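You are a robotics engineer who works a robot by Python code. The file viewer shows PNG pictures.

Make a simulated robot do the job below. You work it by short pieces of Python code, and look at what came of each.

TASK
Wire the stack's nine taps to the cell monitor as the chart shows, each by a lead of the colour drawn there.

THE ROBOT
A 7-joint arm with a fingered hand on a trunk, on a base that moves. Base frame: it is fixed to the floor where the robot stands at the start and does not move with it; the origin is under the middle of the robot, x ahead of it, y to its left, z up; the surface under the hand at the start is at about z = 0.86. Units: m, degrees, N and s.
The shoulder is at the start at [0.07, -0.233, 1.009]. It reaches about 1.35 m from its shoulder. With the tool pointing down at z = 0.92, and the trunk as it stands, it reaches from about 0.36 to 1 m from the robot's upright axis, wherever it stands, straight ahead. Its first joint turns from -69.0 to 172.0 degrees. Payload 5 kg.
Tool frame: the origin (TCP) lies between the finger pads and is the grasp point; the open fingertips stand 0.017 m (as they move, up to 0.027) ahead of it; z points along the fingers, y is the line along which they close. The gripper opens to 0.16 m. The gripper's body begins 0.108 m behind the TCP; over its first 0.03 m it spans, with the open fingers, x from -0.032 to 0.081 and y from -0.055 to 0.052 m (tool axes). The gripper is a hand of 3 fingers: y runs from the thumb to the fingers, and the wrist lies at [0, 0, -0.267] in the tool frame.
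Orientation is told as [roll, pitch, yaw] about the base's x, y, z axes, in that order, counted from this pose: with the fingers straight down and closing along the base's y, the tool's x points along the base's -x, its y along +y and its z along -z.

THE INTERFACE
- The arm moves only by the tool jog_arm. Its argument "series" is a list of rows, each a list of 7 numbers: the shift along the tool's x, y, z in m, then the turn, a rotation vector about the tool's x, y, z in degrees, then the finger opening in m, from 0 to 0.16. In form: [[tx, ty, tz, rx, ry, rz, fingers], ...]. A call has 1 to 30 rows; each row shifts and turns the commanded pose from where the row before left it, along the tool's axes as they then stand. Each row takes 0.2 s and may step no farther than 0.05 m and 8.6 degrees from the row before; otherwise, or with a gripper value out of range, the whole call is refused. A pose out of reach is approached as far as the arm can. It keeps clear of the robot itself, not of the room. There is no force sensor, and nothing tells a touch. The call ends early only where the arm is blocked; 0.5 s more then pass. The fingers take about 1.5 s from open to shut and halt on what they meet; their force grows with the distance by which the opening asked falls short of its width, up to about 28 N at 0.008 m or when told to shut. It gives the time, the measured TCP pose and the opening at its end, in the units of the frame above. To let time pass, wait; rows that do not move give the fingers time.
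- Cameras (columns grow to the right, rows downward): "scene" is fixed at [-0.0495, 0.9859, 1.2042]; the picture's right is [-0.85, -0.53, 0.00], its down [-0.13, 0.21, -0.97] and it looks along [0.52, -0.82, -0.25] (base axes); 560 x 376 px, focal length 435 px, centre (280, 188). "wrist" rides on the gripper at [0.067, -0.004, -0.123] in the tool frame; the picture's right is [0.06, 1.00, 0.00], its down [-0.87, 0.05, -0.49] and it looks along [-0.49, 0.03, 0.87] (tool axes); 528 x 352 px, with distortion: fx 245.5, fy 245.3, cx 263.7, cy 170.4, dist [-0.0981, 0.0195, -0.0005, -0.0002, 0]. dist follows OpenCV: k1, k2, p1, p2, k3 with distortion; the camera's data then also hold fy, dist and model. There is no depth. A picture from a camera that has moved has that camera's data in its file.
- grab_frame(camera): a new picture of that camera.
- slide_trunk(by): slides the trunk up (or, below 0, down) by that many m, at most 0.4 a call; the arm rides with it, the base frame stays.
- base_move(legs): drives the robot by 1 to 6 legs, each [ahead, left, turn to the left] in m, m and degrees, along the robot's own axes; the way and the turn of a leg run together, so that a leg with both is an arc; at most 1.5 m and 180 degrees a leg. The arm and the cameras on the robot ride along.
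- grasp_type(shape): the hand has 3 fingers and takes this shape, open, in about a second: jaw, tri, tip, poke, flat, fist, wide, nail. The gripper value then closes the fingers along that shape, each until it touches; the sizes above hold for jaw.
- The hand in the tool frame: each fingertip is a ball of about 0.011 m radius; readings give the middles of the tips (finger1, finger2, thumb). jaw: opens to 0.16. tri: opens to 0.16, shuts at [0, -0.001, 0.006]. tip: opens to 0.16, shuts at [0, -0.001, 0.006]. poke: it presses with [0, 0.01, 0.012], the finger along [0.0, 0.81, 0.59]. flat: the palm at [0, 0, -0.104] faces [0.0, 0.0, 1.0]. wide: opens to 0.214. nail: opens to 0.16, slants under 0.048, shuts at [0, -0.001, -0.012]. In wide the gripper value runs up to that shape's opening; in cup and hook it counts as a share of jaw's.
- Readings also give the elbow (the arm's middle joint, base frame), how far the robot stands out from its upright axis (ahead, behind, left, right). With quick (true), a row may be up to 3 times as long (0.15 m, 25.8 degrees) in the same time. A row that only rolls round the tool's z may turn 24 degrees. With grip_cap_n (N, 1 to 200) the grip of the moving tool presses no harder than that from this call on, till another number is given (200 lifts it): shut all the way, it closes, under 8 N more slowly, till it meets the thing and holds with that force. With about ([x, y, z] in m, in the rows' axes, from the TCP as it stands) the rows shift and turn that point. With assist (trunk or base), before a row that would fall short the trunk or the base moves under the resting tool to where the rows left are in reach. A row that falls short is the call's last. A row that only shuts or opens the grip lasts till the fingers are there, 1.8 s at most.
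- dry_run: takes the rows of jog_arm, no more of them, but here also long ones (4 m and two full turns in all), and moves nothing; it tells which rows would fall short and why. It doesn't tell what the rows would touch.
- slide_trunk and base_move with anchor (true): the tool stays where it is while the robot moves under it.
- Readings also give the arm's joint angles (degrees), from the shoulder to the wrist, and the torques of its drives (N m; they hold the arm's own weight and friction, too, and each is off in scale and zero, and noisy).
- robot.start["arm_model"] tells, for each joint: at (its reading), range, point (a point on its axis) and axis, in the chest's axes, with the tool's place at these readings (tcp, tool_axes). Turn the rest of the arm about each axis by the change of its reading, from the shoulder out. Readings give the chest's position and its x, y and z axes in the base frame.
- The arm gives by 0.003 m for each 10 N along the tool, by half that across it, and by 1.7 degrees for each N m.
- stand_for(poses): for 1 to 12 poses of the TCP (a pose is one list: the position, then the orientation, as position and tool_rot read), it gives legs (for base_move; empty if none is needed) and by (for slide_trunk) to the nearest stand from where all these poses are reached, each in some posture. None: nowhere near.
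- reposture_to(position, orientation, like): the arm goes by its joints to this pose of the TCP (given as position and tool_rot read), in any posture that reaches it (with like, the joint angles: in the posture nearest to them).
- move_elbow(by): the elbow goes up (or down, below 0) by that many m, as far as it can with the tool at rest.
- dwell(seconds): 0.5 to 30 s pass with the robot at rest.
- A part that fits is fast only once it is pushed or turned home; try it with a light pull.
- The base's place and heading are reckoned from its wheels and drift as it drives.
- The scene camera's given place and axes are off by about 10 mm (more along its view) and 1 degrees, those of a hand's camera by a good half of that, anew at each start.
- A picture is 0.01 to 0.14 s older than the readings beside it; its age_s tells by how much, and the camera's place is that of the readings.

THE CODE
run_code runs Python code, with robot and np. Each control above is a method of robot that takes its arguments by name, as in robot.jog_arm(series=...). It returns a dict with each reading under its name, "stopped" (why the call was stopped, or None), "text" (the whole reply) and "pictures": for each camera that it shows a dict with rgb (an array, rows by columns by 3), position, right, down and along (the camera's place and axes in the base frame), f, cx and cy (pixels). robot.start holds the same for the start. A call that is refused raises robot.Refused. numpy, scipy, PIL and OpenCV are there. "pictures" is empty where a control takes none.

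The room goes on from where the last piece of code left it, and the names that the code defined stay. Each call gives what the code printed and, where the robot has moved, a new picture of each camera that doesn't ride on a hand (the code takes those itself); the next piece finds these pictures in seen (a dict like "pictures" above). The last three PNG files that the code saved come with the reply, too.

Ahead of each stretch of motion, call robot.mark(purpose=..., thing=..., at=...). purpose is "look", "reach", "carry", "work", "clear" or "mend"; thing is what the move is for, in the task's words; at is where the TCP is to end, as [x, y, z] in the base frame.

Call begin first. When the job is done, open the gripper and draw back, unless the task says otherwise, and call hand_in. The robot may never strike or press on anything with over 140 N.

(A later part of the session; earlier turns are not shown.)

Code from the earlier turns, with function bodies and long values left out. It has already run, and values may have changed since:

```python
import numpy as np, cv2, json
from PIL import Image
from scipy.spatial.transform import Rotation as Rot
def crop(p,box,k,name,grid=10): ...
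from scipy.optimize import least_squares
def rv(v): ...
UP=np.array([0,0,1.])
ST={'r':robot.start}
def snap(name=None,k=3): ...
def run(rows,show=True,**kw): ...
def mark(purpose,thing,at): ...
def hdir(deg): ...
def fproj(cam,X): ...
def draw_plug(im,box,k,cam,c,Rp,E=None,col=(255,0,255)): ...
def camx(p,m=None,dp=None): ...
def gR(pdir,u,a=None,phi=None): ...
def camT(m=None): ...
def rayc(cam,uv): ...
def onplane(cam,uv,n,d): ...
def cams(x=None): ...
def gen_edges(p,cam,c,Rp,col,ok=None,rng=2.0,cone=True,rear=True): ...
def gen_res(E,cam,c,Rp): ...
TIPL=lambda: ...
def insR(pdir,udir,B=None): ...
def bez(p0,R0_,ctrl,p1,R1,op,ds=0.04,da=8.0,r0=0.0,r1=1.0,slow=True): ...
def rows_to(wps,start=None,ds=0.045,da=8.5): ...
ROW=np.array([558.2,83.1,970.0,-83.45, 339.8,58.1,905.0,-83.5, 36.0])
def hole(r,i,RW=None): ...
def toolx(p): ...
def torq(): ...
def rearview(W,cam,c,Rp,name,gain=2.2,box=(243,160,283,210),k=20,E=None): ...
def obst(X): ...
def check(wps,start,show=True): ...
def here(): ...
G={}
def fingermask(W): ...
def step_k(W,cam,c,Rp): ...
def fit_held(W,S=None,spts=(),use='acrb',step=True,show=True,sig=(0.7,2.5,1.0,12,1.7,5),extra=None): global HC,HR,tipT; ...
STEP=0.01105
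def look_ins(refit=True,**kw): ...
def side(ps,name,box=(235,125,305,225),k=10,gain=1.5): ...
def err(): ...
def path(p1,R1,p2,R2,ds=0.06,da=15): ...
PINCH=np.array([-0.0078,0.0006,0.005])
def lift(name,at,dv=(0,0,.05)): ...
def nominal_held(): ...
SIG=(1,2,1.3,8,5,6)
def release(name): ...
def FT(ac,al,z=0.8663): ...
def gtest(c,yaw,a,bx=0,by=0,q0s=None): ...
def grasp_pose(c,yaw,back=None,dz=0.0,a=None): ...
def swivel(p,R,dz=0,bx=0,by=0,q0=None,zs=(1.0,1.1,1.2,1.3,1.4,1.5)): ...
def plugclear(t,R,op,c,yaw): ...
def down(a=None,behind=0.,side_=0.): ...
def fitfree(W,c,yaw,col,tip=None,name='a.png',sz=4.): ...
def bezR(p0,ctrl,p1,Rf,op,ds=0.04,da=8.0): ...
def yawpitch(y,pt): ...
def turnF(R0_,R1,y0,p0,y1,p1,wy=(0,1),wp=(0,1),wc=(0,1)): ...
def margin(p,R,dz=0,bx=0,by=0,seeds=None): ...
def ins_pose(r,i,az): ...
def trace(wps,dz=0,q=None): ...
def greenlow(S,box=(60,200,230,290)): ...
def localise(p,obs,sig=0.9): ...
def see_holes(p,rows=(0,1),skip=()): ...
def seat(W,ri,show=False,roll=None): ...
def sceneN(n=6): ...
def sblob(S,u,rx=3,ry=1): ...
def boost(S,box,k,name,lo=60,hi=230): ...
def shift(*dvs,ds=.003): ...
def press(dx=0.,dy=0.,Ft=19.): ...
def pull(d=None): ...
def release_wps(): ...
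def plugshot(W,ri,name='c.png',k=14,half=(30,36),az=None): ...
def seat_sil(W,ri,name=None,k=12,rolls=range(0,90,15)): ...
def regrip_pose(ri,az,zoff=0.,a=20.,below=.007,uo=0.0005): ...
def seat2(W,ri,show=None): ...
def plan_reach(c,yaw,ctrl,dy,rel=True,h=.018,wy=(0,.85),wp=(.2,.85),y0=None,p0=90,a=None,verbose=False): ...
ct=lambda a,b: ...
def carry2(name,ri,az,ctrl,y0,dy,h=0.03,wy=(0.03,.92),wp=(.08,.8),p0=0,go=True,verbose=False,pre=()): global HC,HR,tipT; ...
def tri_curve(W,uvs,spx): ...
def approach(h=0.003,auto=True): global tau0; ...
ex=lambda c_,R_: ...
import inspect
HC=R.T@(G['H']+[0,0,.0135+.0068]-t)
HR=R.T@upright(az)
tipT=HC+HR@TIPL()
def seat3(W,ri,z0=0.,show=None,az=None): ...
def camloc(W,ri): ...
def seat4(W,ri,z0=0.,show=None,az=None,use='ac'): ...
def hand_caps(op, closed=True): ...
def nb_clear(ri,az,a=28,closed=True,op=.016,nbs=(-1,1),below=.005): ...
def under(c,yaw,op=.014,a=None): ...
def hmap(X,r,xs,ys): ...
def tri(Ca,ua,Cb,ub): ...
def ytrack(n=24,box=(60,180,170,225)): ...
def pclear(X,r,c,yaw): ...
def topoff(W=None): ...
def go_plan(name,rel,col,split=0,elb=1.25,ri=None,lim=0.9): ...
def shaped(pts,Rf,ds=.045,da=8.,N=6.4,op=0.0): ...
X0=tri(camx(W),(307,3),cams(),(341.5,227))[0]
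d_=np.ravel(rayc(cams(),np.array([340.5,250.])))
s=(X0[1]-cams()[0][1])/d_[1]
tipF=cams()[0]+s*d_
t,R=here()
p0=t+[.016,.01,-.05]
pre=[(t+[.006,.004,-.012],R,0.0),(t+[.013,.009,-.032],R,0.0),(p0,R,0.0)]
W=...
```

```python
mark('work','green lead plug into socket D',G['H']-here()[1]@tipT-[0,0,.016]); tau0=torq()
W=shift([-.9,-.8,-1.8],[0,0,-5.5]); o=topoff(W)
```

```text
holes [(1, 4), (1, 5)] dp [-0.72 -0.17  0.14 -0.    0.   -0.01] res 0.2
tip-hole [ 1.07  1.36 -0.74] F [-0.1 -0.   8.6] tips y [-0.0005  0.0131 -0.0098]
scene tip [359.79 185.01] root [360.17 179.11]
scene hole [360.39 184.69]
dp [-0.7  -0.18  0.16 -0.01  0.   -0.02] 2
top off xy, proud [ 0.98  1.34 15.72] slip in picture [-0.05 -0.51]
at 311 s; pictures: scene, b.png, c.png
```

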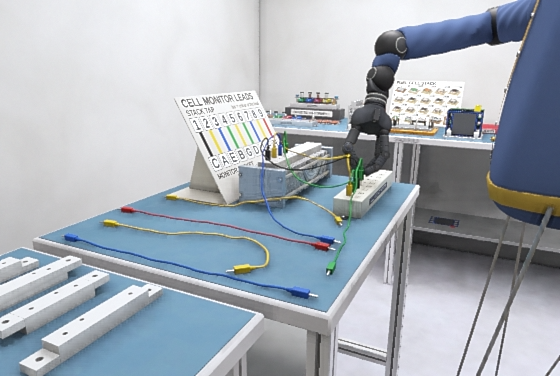

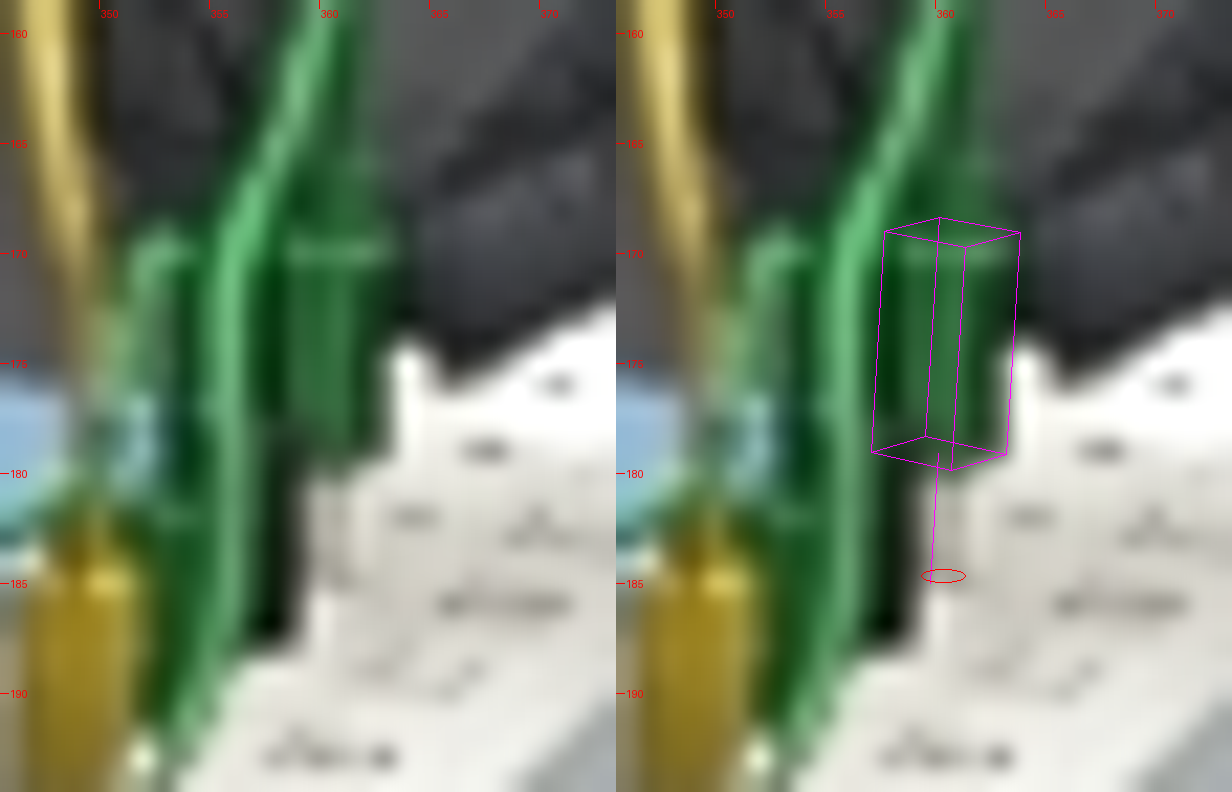

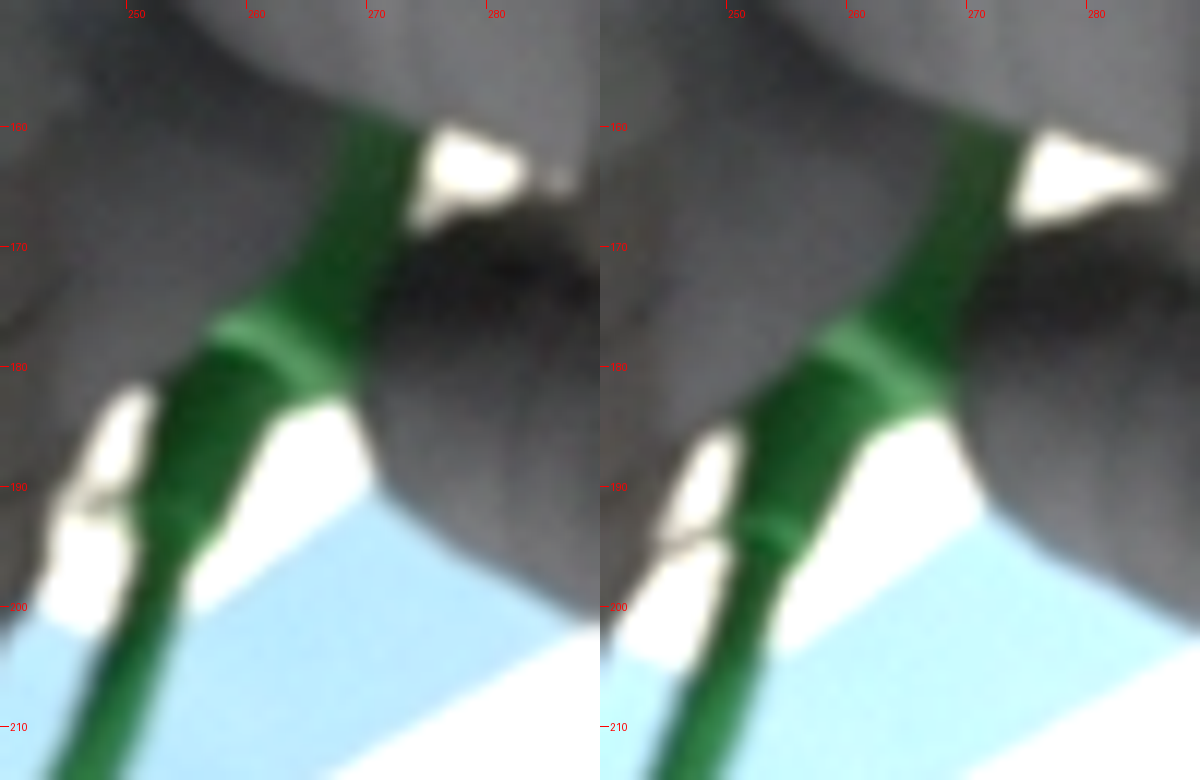

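```python
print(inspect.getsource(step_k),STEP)
x0=G['x'].copy(); W=G['Wa']
fit_held(W,spts=[(.0135,(360.55-.45,179.3),np.array([.25,.3])),(.026,(360.6-.45,184),np.array([.15,3]))],sig=(1,3,1.8,8,7,6),step=True,show=True)
print((err()*1e3).round(2))
```

```text
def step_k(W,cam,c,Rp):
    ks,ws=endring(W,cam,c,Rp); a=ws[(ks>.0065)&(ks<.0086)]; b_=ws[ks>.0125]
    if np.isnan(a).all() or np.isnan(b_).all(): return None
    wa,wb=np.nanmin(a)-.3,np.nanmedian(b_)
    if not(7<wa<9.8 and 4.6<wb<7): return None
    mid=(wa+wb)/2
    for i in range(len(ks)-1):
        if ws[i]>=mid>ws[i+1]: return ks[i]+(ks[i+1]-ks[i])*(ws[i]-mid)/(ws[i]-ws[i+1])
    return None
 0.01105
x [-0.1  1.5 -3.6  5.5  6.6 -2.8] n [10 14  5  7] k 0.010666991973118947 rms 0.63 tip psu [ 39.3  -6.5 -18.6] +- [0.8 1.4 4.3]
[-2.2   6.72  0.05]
at 311 s; pictures: c.png
```

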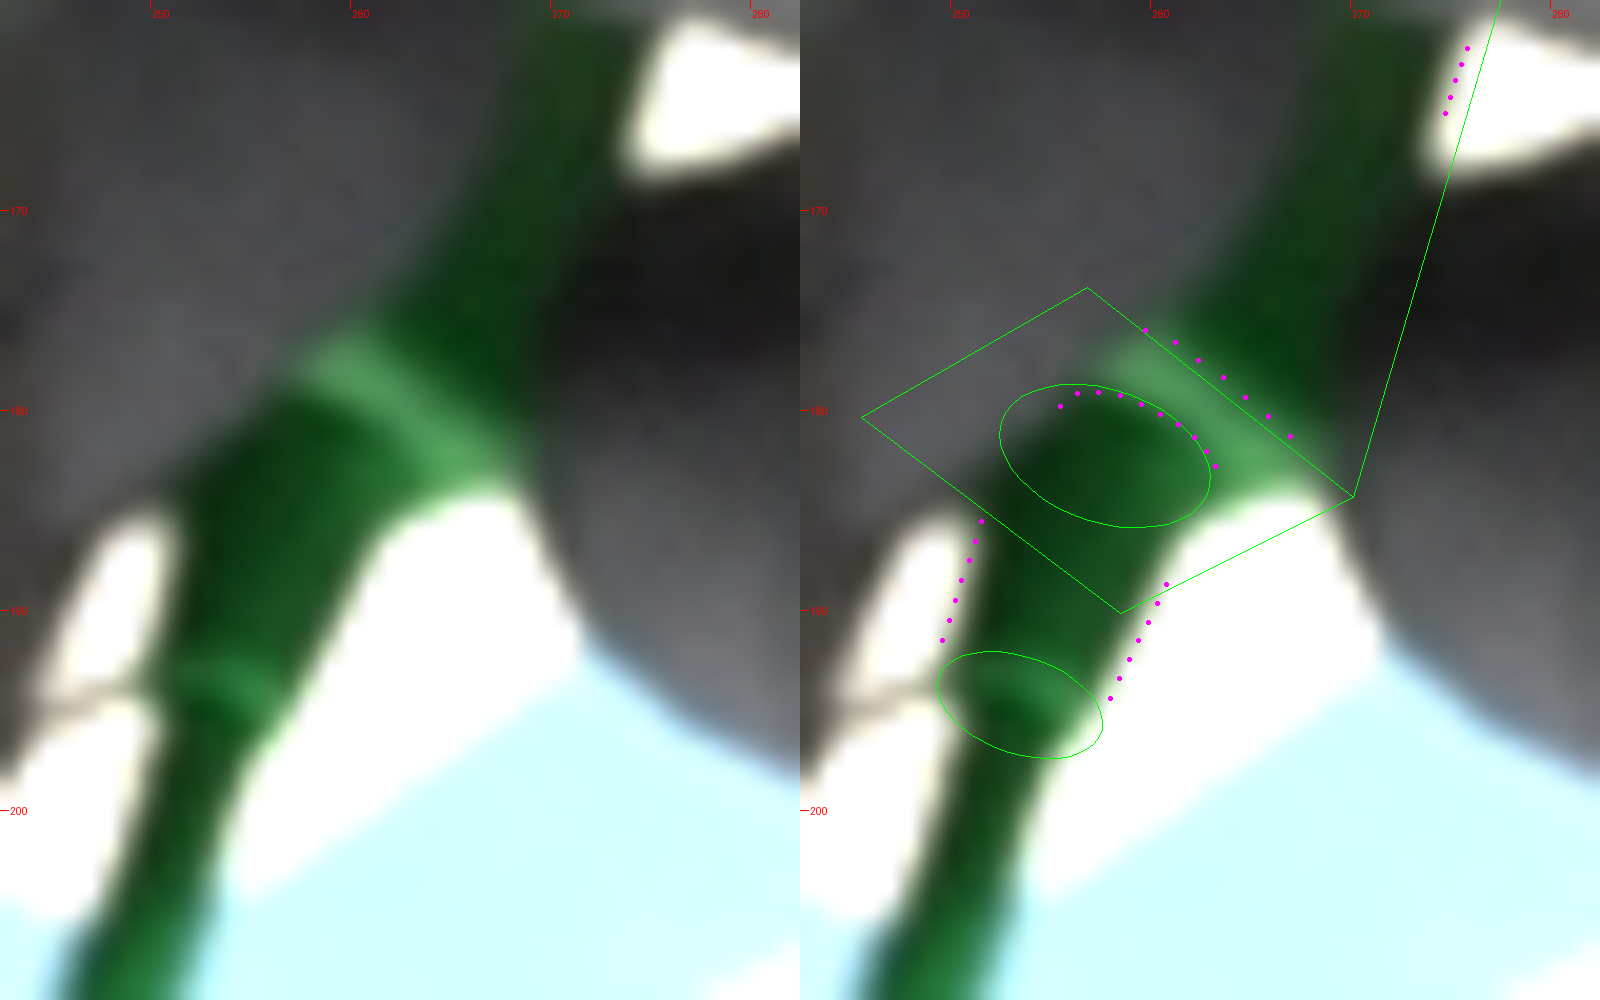

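```python
def set_held(x):
    global HC,HR,tipT
    c0,R0_=nominal_held(); Rd=G['hR']@rv(np.radians([0,x[4],x[5]]))@G['hR'].T; piv=c0-R0_[:,0]*.008
    HC=piv+Rd@(c0-piv)+G['hR']@x[:3]/1e3; HR=Rd@R0_@rv(np.radians([x[3],0,0])); tipT=HC+HR@TIPL(); G.update(HC=HC,HR=HR,x=np.array(x))
set_held(.7*G['x']+.3*x0); print((err()*1e3).round(2))
t,R=here(); Ri=insR(HR[:,0],hdir(G['az'])); pS=G['H']+[0,0,.0025+.003]-Ri@tipT
mark('mend','green lead plug into socket D',pS)
run(rows_to([(t+[0,0,.006],R,0.0),(pS,Ri,0.0)],start=(t,R)),False); tau0=torq(); W=look_ins(); print(ST['r']['fingertips'])
```

```text
[-1.22  5.12 -0.25]
holes [(1, 4), (1, 5)] dp [-1.2   0.43 -0.38 -0.01  0.   -0.02] res 0.6
tip-hole [ 0.35 -0.43  3.46] F [0. 0. 0.] tips y [ 0.0028  0.0041 -0.0066]
scene tip [360.41 183.36] root [360.75 177.46]
scene hole [360.39 184.69]
[[0.0149, 0.0028, 0.0027], [-0.0151, 0.0041, 0.003], [0.0006, -0.0066, 0.0024]]
at 312 s; pictures: scene, b.png, c.png
```

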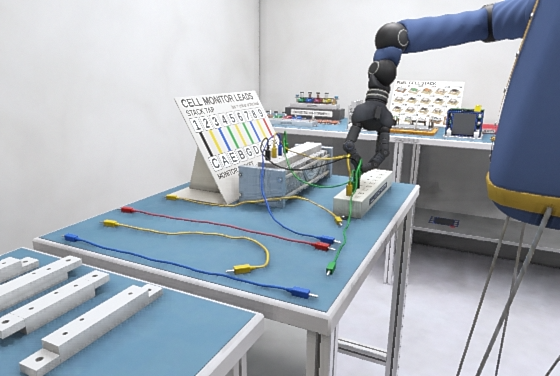

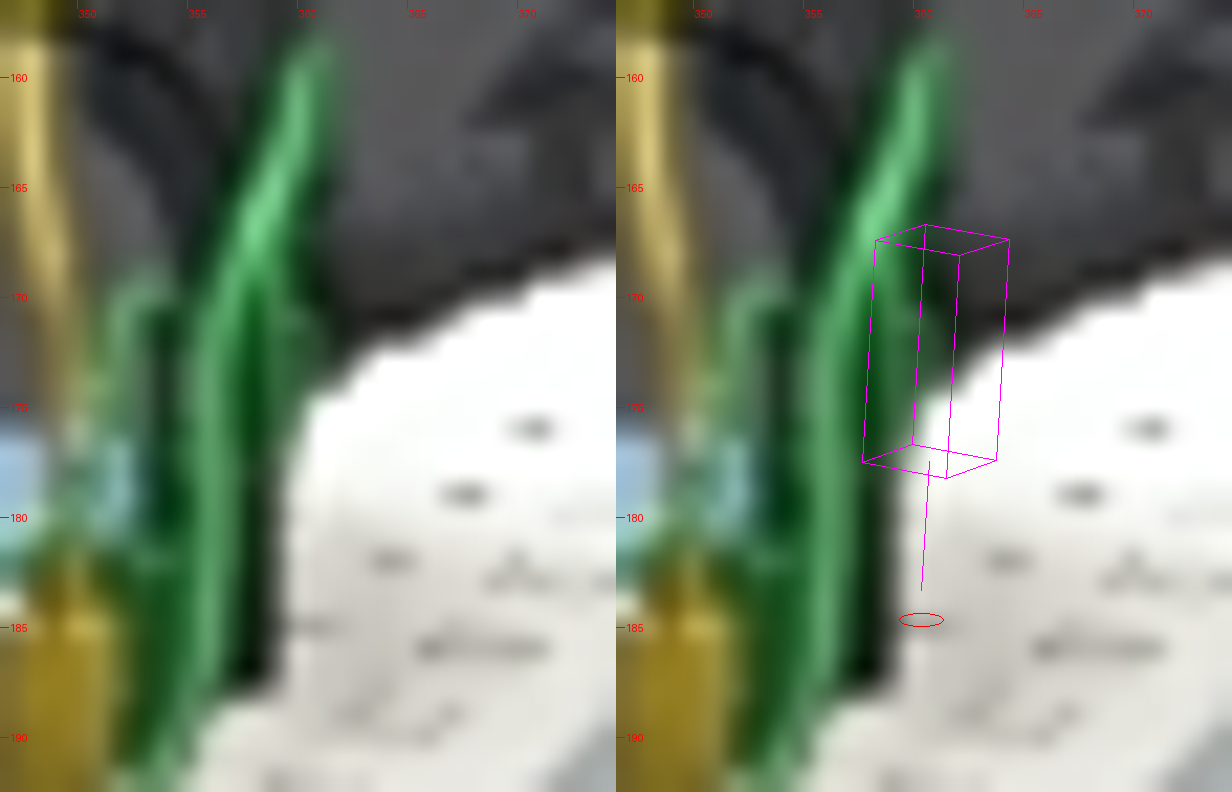

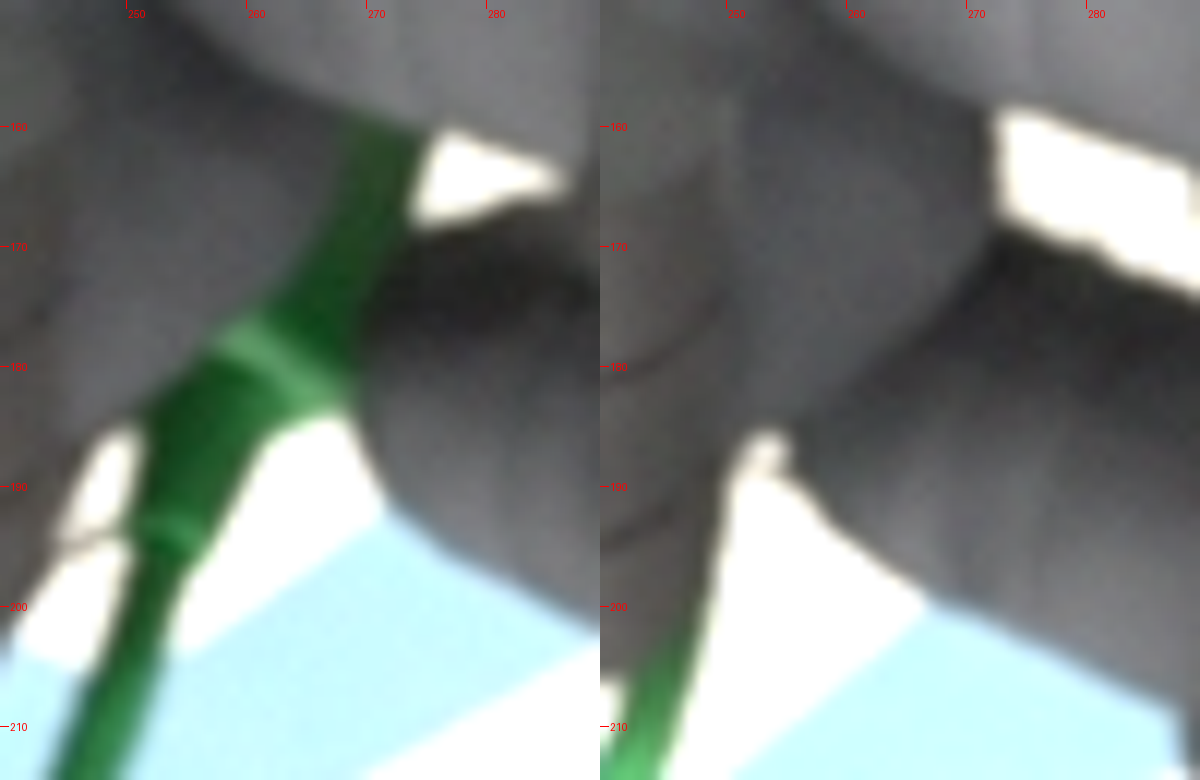

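```python
S=sceneN(8); side([S],'a.png',box=(335,145,385,205),k=16,gain=1.4); W=snap(); side([W],'b.png',box=(170,120,330,270),k=7,gain=1.6)
```

```text
at 312 s; pictures: a.png, b.png
```

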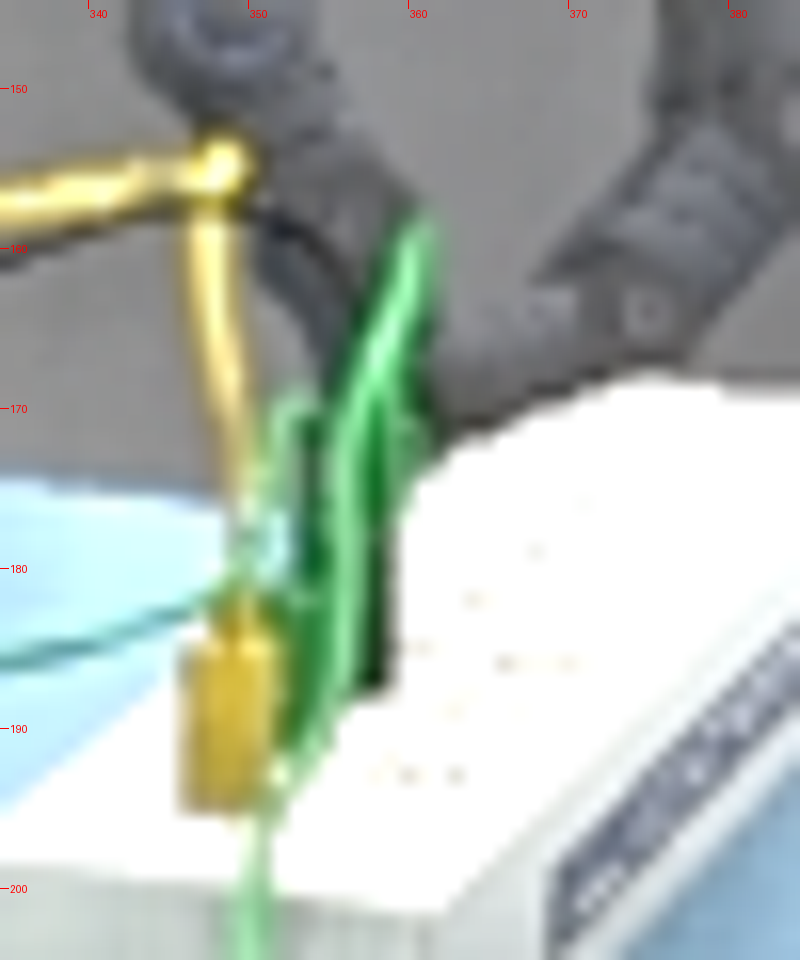

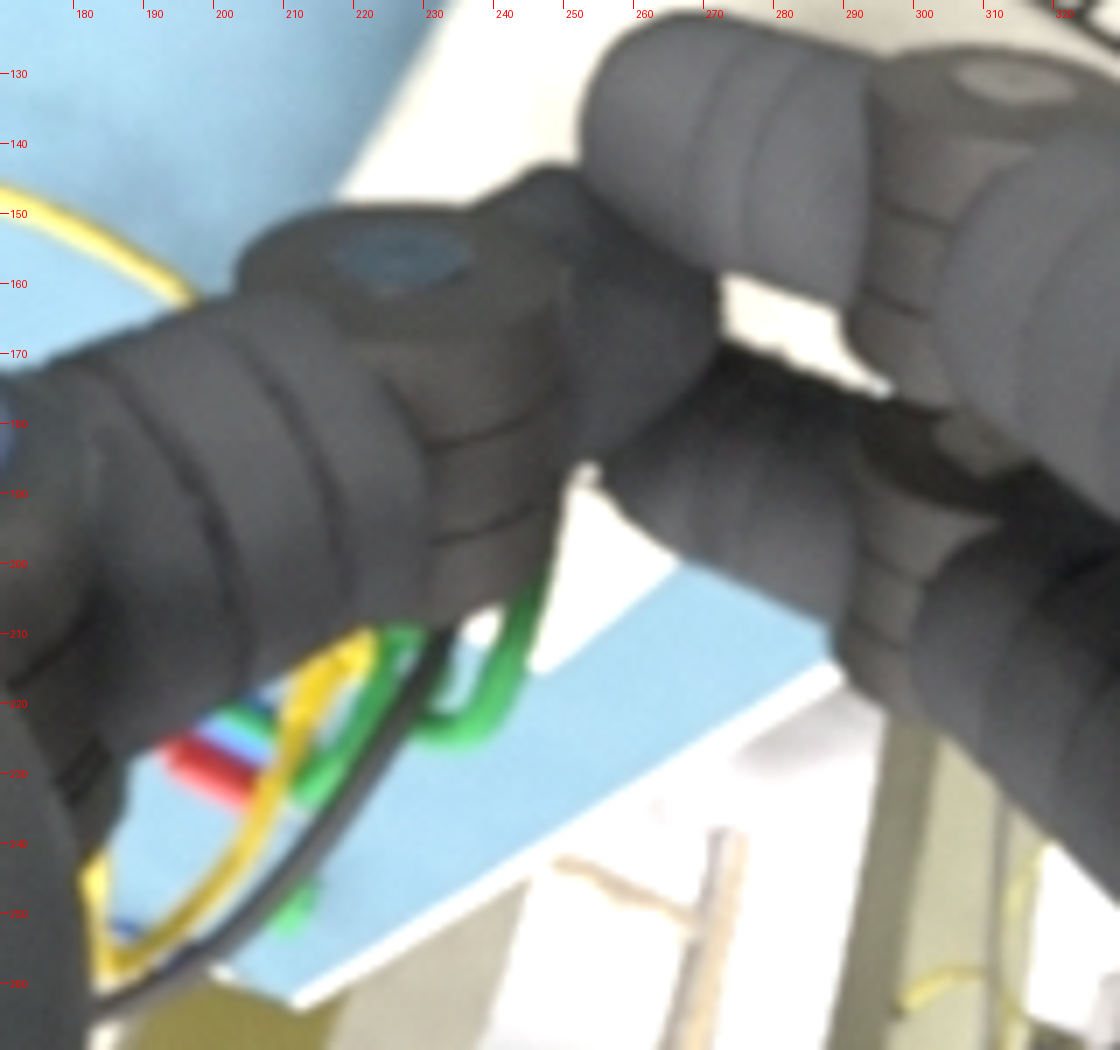

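```python
t,R=here(); u_=hdir(G['az'])
mark('mend','green lead plug (slipped out over socket D)',t+u_*.006)
run(rows_to([(t+u_*.004,R,0.03),(t+u_*.006,R,0.03),(t+u_*.006,R,0.03)],start=(t,R)),False)
S=sceneN(8); side([S],'a.png',box=(335,145,385,205),k=16,gain=1.2); W=snap(); localise(W,see_holes(W)); side([W],'b.png',box=(170,110,330,260),k=7,gain=1.4)
```

```text
holes [(1, 4), (1, 5)] dp [ 0.78  0.28 -0.85 -0.01 -0.   -0.02] res 0.8
at 313 s; pictures: scene, a.png, b.png
```

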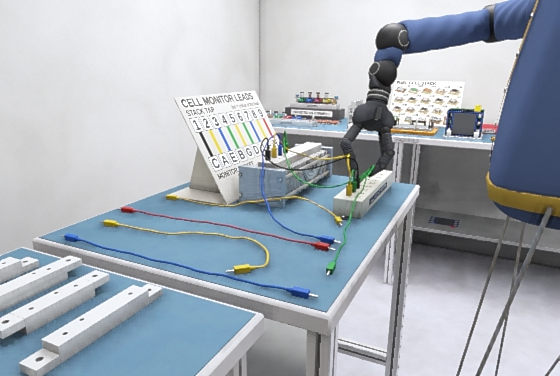

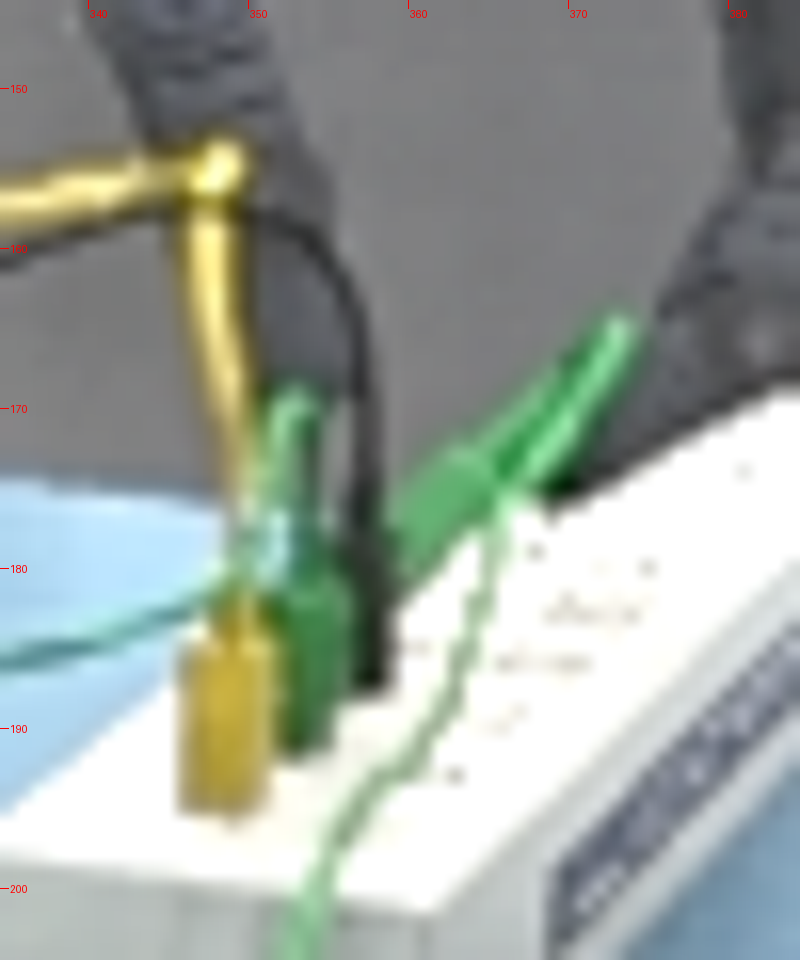

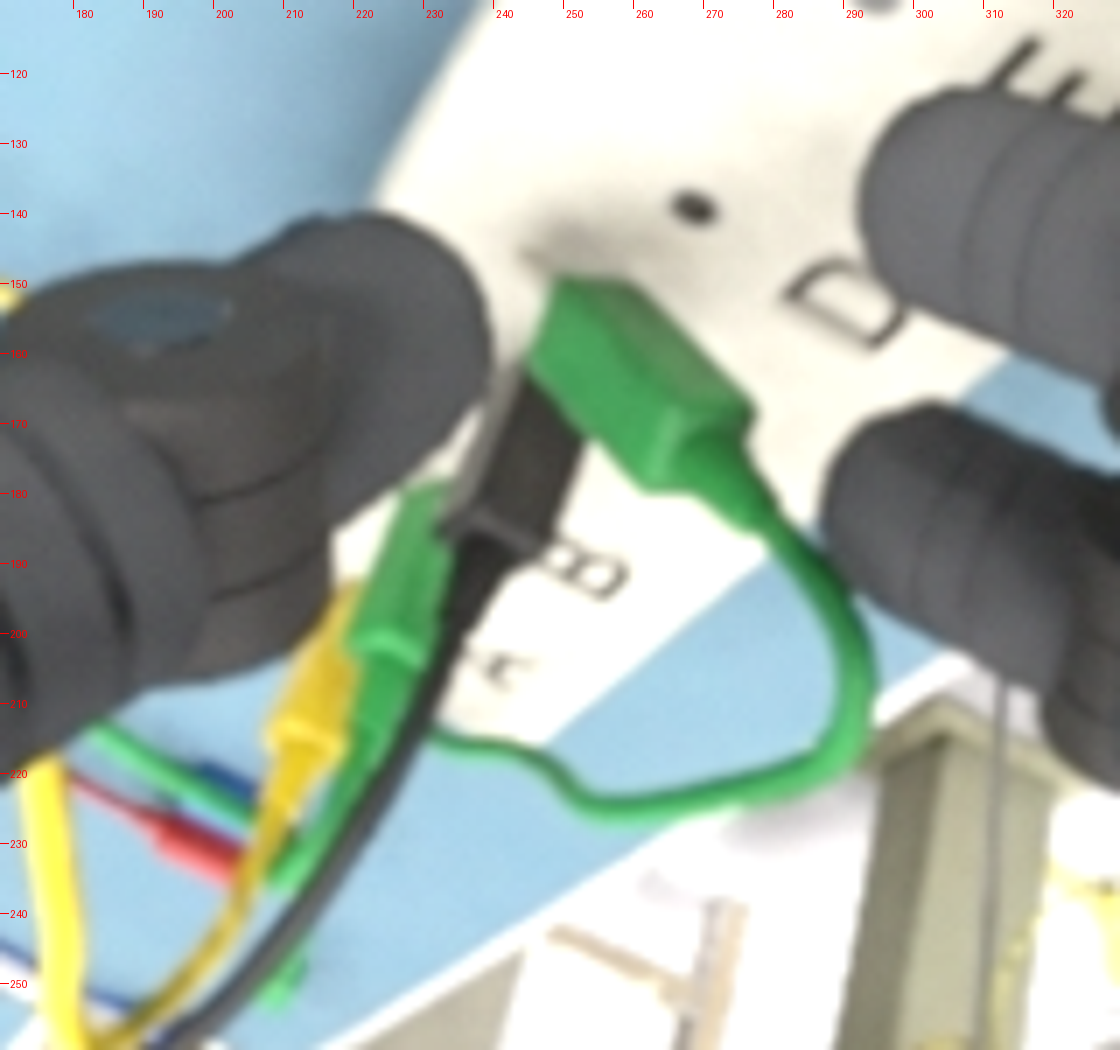

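```python
C=camx(W); D=hole(1,3)
for n,uw,us in (('rear',(268,172.5),(364.2,174.7)),('sleeve end',(277,182.5),(367.3,171.3)),('loop',(291,212),(373.3,165))):
    X,e=tri(C,uw,cams(),(us[0]-.45,us[1]-.3)); print(n,(X-D).round(3),e)
print('tip?',(np.ravel(onplane(C,[(246,146)],UP,D[2]))-D).round(4))
t,R=toolx(W)
for n,p in zip(['f1','f2','th'],ST['r']['fingertips']): print(n,((t+R@np.array(p)-D)*1e3).round(1))
print([ (j['range']) for j in robot.start['arm_model']['joints']] if 'joints' in robot.start['arm_model'] else robot.start['arm_model'].keys())
print(ST['r']['text'][-900:])
```

```text
rear [-0.007 -0.     0.029] 0.0
sleeve end [-0.012 -0.006  0.037] 0.0
loop [-0.025 -0.011  0.055] 0.001
tip? [0.009  0.0198 0.    ]
f1 [ -6.7 -40.7  25.8]
f2 [-23.4 -19.3  36.4]
th [27.8 -4.8 43.4]
dict_keys(['at', 'range', 'point', 'axis', 'slides', 'tcp', 'tool_axes'])
time: 312.8
position: [0.3579, -0.072, 0.9472]
tool_rot: [-13.8, -21.1, 126.4]
opening: 0.0303
shape: jaw
fingertips: [[0.0143, 0.0245, 0.0062], [-0.0148, 0.0252, 0.0059], [0.0002, -0.0263, 0.0049]]
joint angles: [96.7, 69.1, -106.2, 135.8, -59.1, 5.6, -58.0]
joint torques: [27.85, -4.36, 20.41, 2.07, 1.79, 0.17, 0.03]
elbow: [0.1531, -0.5844, 1.3452]
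joints allow a turn about the tool's z of: [230.0, -110.0]
trunk travel left (down, up): [-0.719, 0.221]
robot x, y, heading: [-0.1484, 0.1646, -0.1]
stands out: [0.585, 0.28, 0.28, 0.836]
chest position: [-0.1461, 0.1535, 1.3286]
chest axes: [[1.0, -0.004, -0.0031], [0.004, 1.0, 0.0051], [0.0031, -0.0051, 1.0]]
at 313 s; pictures: none, as the robot has not moved
```

```python
def poseP(tip,hd,el,roll):
    p=np.r_[hdir(hd)[:2]*np.cos(np.radians(el)),-np.sin(np.radians(el))]; s=np.cross(UP,hdir(hd)); u=np.cross(p,s); Rp=np.array([p,s,u]).T@rv([np.radians(roll),0,0]); return tip-Rp@TIPL(),Rp
box=np.array((235,135,295,195)); ims=[]
for roll in (0,20,40,60):
    c_,Rp=poseP(D+[.011,.0215,.0008],51,45,roll); im=crop((255*np.clip(W['rgb']*1.3/255,0,1)**.8).astype(np.uint8),tuple(box),7,None); draw_plug(im,box,7,C,c_,Rp); ims.append(im)
o=Image.new('RGB',(ims[0].width*4,ims[0].height)); [o.paste(i,(k*ims[0].width,0)) for k,i in enumerate(ims)]; o.save('a.png')
```

```text
at 313 s; pictures: a.png
```

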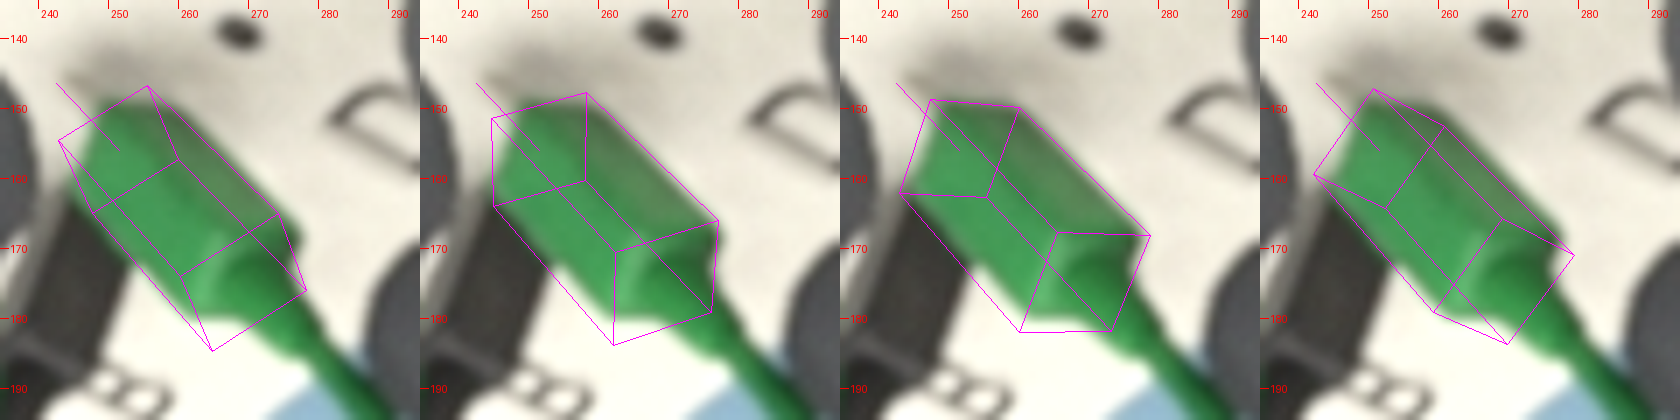

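```python
def fit_lean(W,x,spts,D,name='a.png',col='G',box=(235,130,300,200)):
    C=camx(W); M=fingermask(W); ok=lambda u,n:not any(M[int(round(q[1])),int(round(q[0]))] for q in(u,u+2*n)); x=np.array(x,float); x0=x.copy()
    st=lambda x:poseP(D+x[:3]/1e3,*x[3:])
    for rng in (3,2,1.5,1.5):
        E=gen_edges(W,C,*st(x),col,ok,rng,cone=True,rear=False)
        def f(x):
            c_,Rp=st(x); return np.r_[gen_res(E,C,c_,Rp)/.5,(x[2]-.8)/.3,(x-x0)*.01,np.ravel([(fproj(cams(),c_+Rp[:,0]*s)[0]-uv)/.4 for s,uv in spts])]
        o=least_squares(f,x,loss='soft_l1'); x=o.x
    print(x.round(1),len(E),np.sqrt(np.mean(o.fun**2)).round(2)); box=np.array(box); im=crop((255*np.clip(W['rgb']*1.3/255,0,1)**.8).astype(np.uint8),tuple(box),12,None); draw_plug(im,box,12,C,*st(x),E[:,1:]); im.save(name)
    return x,st(x)
xl,(cP,RP)=fit_lean(W,[11,21.5,.8,51,45,40],[(-.0135,(363.75,174.4)),(-.0235,(366.9,171.0))],D)
cab=np.array([tri_ for tri_ in tri_curve(W,[(284,191),(290,203),(290,215),(280,222),(268,224),(256,225),(248,219),(240,216)],[(367,171),(371,166),(373,164.5),(372,168),(368,173),(365.5,177),(364.5,183),(362.5,188),(360,192.5),(356.5,196),(354,201)])])
def lean_grasp(c,Rp,a=22.,dpsi=0.,below=.007,uo=0.):
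    Rr=Rp@rv([np.radians(dpsi),0,0]); R=gR(Rr[:,0],Rr[:,2],a); X=c-Rp[:,0]*(.0135-below)+Rr[:,2]*uo; return X-R@PINCH,R
def clear_all(pg,Rg,op,closed=False):
    S=hand_caps(op,closed); X=pg+S[:,:3]@Rg.T; o={'mon':(obst(X)['mon']-S[:,3]).min()}
    d=X-hole(1,2); r=np.hypot(d[:,0],d[:,1]); o['C']=min((np.hypot(np.maximum(r-rad,0),np.maximum(d[:,2]-top,0))-S[:,3]).min() for rad,top in((.007,.027),(.0035,.037),(.0016,.06)))
    cb=np.concatenate([np.linspace(cab[i],cab[i+1],6) for i in range(len(cab)-1)]); o['cable']=(np.linalg.norm(X[:,None]-cb[None],axis=2).min(1)-S[:,3]).min()-.0016
    return {k:round(float(v)*1e3,1) for k,v in o.items()}
t,R=toolx(W)
for a in (20,28):
    for dpsi in (-15,0,15,30):
        pg,Rg=lean_grasp(cP,RP,a,dpsi); print(a,dpsi,clear_all(pg,Rg,.018),margin(pg,Rg),'turn',round(np.degrees(Rot.from_matrix(R.T@Rg).magnitude())))
```

```text
[ 9.7 22.2 -0.7 53.7 46.2 44.4] 60 0.83
(284, 191) [-0.241  0.11   0.943] 0.1
(290, 203) [-0.243  0.119  0.956] 0.1
(290, 215) [-0.248  0.112  0.96 ] 0.0
(280, 222) [-0.251  0.093  0.956] 0.1
(268, 224) [-0.25   0.076  0.952] 0.0
(256, 225) [-0.249  0.053  0.946] 0.1
(248, 219) [-0.25   0.019  0.926] 0.1
(240, 216) [-0.248 -0.005  0.914] 0.1
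20 -15 {'mon': 7.8, 'C': 4.0, 'cable': -11.0} (3, [80, 71, -91, 141, -58, -6, -169], np.float64(1.29)) turn 113
20 0 {'mon': 4.7, 'C': 2.3, 'cable': -3.7} (6, [75, 73, -87, 138, -55, -1, -160], np.float64(1.28)) turn 99
20 15 {'mon': 2.2, 'C': 0.5, 'cable': 4.1} (8, [71, 76, -84, 136, -51, 3, -151], np.float64(1.28)) turn 86
20 30 {'mon': -1.3, 'C': 1.5, 'cable': 10.4} (9, [66, 78, -82, 135, -45, 6, -141], np.float64(1.27)) turn 73
28 -15 {'mon': 7.5, 'C': 4.3, 'cable': -8.7} (6, [87, 66, -96, 137, -63, 0, -166], np.float64(1.31)) turn 113
28 0 {'mon': 4.4, 'C': 2.7, 'cable': -1.0} (9, [83, 69, -93, 135, -59, 6, -159], np.float64(1.3)) turn 100
28 15 {'mon': 2.0, 'C': 0.8, 'cable': 6.5} (12, [76, 72, -88, 132, -55, 12, -151], np.float64(1.28)) turn 87
28 30 {'mon': -2.7, 'C': 1.8, 'cable': 12.5} (13, [71, 75, -86, 131, -49, 16, -142], np.float64(1.27)) turn 75
at 313 s; pictures: a.png
```

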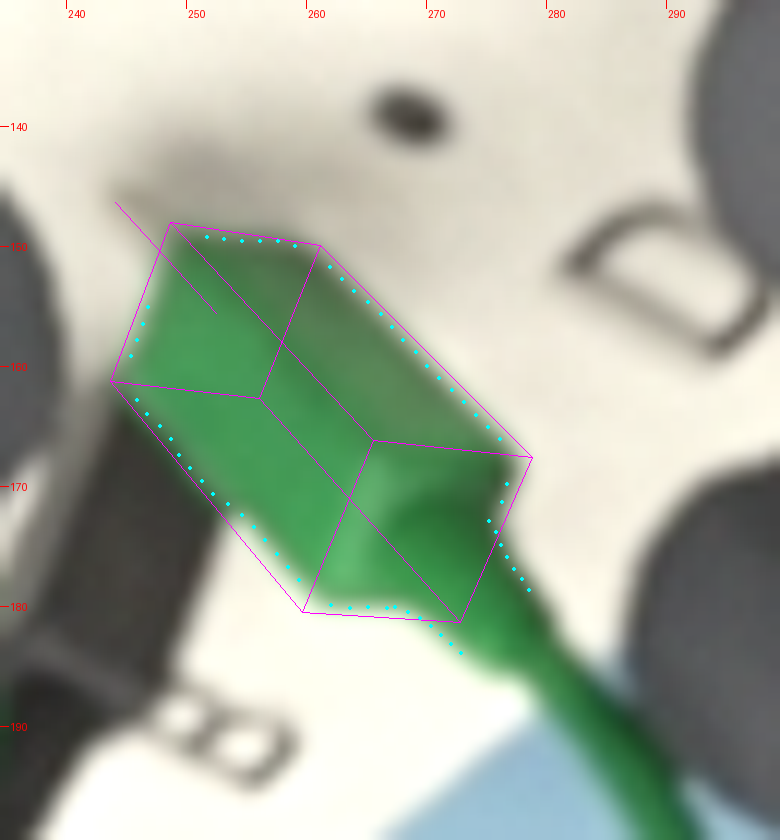

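```python
def clear_plug(pg,Rg,op,c,Rp):
    S=hand_caps(op,False); X=pg+S[:,:3]@Rg.T; L=(X-c)@Rp; d=np.linalg.norm(np.maximum(np.abs(L)-[.0135,.0057,.0057],0),axis=1)
    dp=np.hypot(np.maximum(np.abs(L[:,0]-.003)-.0265,0),np.hypot(L[:,1],L[:,2]))-.003
    return round(float((np.minimum(d,dp)-S[:,3]).min())*1e3,1)
cab=np.r_[[cP-RP[:,0]*.0235],cab]
for a,dpsi,below,op in ((24,5,.006,.015),(24,12,.006,.015),(20,12,.005,.015),(28,12,.005,.015)):
    pg,Rg=lean_grasp(cP,RP,a,dpsi,below); Rr=RP@rv([np.radians(dpsi),0,0])
    print(a,dpsi,below,clear_all(pg,Rg,op),clear_plug(pg,Rg,op,cP,RP),'closed',clear_all(pg,Rg,op,True))
    for ang in (30,45,60,75):
        d=-Rr[:,0]*np.cos(np.radians(ang))+Rr[:,2]*np.sin(np.radians(ang)); res=[{**clear_all(pg+d*s,Rg,op),'plug':clear_plug(pg+d*s,Rg,op,cP,RP)} for s in np.arange(0,.061,.005)]
        print('   ',ang,d.round(2),{k:min(r_[k] for r_ in res) for k in res[0]})
```

```text
24 5 0.006 {'mon': 5.0, 'C': 2.9, 'cable': 0.7} 2.6 closed {'mon': 6.5, 'C': 5.1, 'cable': 1.6}
    30 [ 0.09 -0.52  0.85] {'mon': 5.0, 'C': 2.9, 'cable': 0.7, 'plug': 2.6}
    45 [ 0.34 -0.45  0.83] {'mon': 5.0, 'C': 2.9, 'cable': 0.7, 'plug': 2.6}
    60 [ 0.57 -0.34  0.75] {'mon': 5.0, 'C': 2.9, 'cable': 0.7, 'plug': 2.6}
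    75 [ 0.75 -0.21  0.62] {'mon': 5.0, 'C': 2.9, 'cable': 0.7, 'plug': 2.6}
24 12 0.006 {'mon': 4.0, 'C': 2.1, 'cable': 3.7} 2.4 closed {'mon': 5.7, 'C': 5.5, 'cable': 4.1}
    30 [ 0.1  -0.57  0.82] {'mon': 4.0, 'C': 2.1, 'cable': 3.7, 'plug': 2.4}
    45 [ 0.35 -0.52  0.78] {'mon': 4.0, 'C': 2.1, 'cable': 3.7, 'plug': 2.4}
    60 [ 0.58 -0.43  0.69] {'mon': 4.0, 'C': 2.1, 'cable': 3.7, 'plug': 2.4}
    75 [ 0.77 -0.31  0.56] {'mon': 4.0, 'C': 2.1, 'cable': 3.7, 'plug': 2.4}
20 12 0.005 {'mon': 4.8, 'C': 2.8, 'cable': 2.2} 2.4 closed {'mon': 6.4, 'C': 6.5, 'cable': 2.2}
    30 [ 0.1  -0.57  0.82] {'mon': 4.8, 'C': 2.8, 'cable': 2.2, 'plug': 2.4}
    45 [ 0.35 -0.52  0.78] {'mon': 4.8, 'C': 2.8, 'cable': 2.2, 'plug': 2.4}
    60 [ 0.58 -0.43  0.69] {'mon': 4.8, 'C': 2.8, 'cable': 2.2, 'plug': 2.4}
    75 [ 0.77 -0.31  0.56] {'mon': 4.8, 'C': 2.8, 'cable': 2.2, 'plug': 2.4}
28 12 0.005 {'mon': 4.6, 'C': 3.0, 'cable': 4.7} 2.3 closed {'mon': 6.4, 'C': 6.4, 'cable': 5.5}
    30 [ 0.1  -0.57  0.82] {'mon': 4.6, 'C': 3.0, 'cable': 4.7, 'plug': 2.3}
    45 [ 0.35 -0.52  0.78] {'mon': 4.6, 'C': 3.0, 'cable': 4.7, 'plug': 2.3}
    60 [ 0.58 -0.43  0.69] {'mon': 4.6, 'C': 3.0, 'cable': 4.7, 'plug': 2.3}
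    75 [ 0.77 -0.31  0.56] {'mon': 4.6, 'C': 3.0, 'cable': 4.7, 'plug': 2.3}
at 313 s; pictures: none, as the robot has not moved
```

```python
LG=dict(a=24,dpsi=10,below=.0055,uo=0.0003)
pg,Rg=lean_grasp(cP,RP,**LG); Rr=RP@rv([np.radians(10),0,0]); dA=(-Rr[:,0]+Rr[:,2])/2**.5
t,R=here(); pp=pg+dA*.022
wps=bez(t,R,[t+[.005,-.035,.04],pg+dA*.085],pp,Rg,.016,ds=.03,r0=.12,r1=.85)
res=[]; p_,R_=t,R
for w in wps:
    for pp_,RR in path(p_,R_,w[0],w[1],.004,3): res.append({**clear_all(pp_,RR,.02),'plug':clear_plug(pp_,RR,.02,cP,RP)})
    p_,R_=w[0],w[1]
print({k:min(r_[k] for r_ in res) for k in res[0]},[r_['cable'] for r_ in res[:8]])
check(wps+[(pg,Rg,.016)],(t,R)); rows=rows_to(wps,start=(t,R),ds=.0499,da=8.59); d=robot.dry_run(series=rows+rows_to([(pg,Rg,.016)],start=(pp,Rg)))['text'].split('\n')[0]; print(len(rows),d)
```

```text
{'mon': 18.9, 'C': 12.5, 'cable': -0.9, 'plug': 0.6} [-0.9, -0.3, 0.4, 2.0, 3.7, 5.6, 7.5, 9.4]
{'stack': (0.092, 'f1P'), 'mon': (0.005, 'f2'), 'chart': (0.252, 'f1P'), 'table': (0.052, 'f2D')} ik 0.0 [  82.   73.  -95.  135.  -53.    6. -154.]
14 every row is in reach
at 313 s; pictures: scene
```

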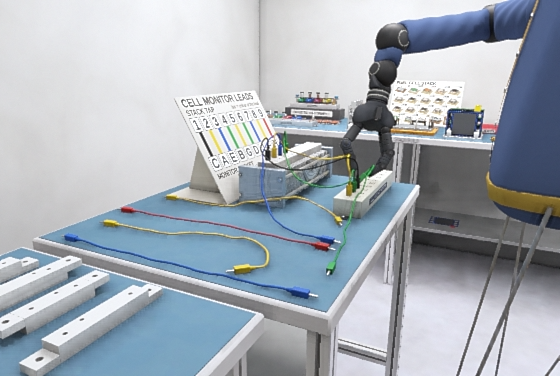

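```python
wps=[(w[0],w[1],.03 if i<4 else .016,w[3]) for i,w in enumerate(wps)]
mark('mend','green lead plug (slipped out over socket D)',pg); r=run(rows_to(wps,start=(t,R),ds=.0499,da=8.59))
S=sceneN(6); side([S],'c.png',box=(335,145,385,205),k=16,gain=1.2); W=snap('b.png',2); localise(W,see_holes(W))
C=camx(W); box=np.array((225,115,305,215)); im=crop((255*np.clip(W['rgb']*1.3/255,0,1)**.8).astype(np.uint8),tuple(box),10,None); draw_plug(im,box,10,C,cP,RP); im.save('a.png')
```

```text
t 316.0 stop None p [0.3623, -0.0608, 0.9566] rot [-29.6, 18.6, -150.9] op 0.0164 q [97.0, 73.3, -108.6, 135.0, -50.2, 9.8, -152.8]
holes [] dp [0.  0.3 0.  0.  0.  0. ] res None
at 316 s; pictures: scene, c.png, b.png, a.png
```

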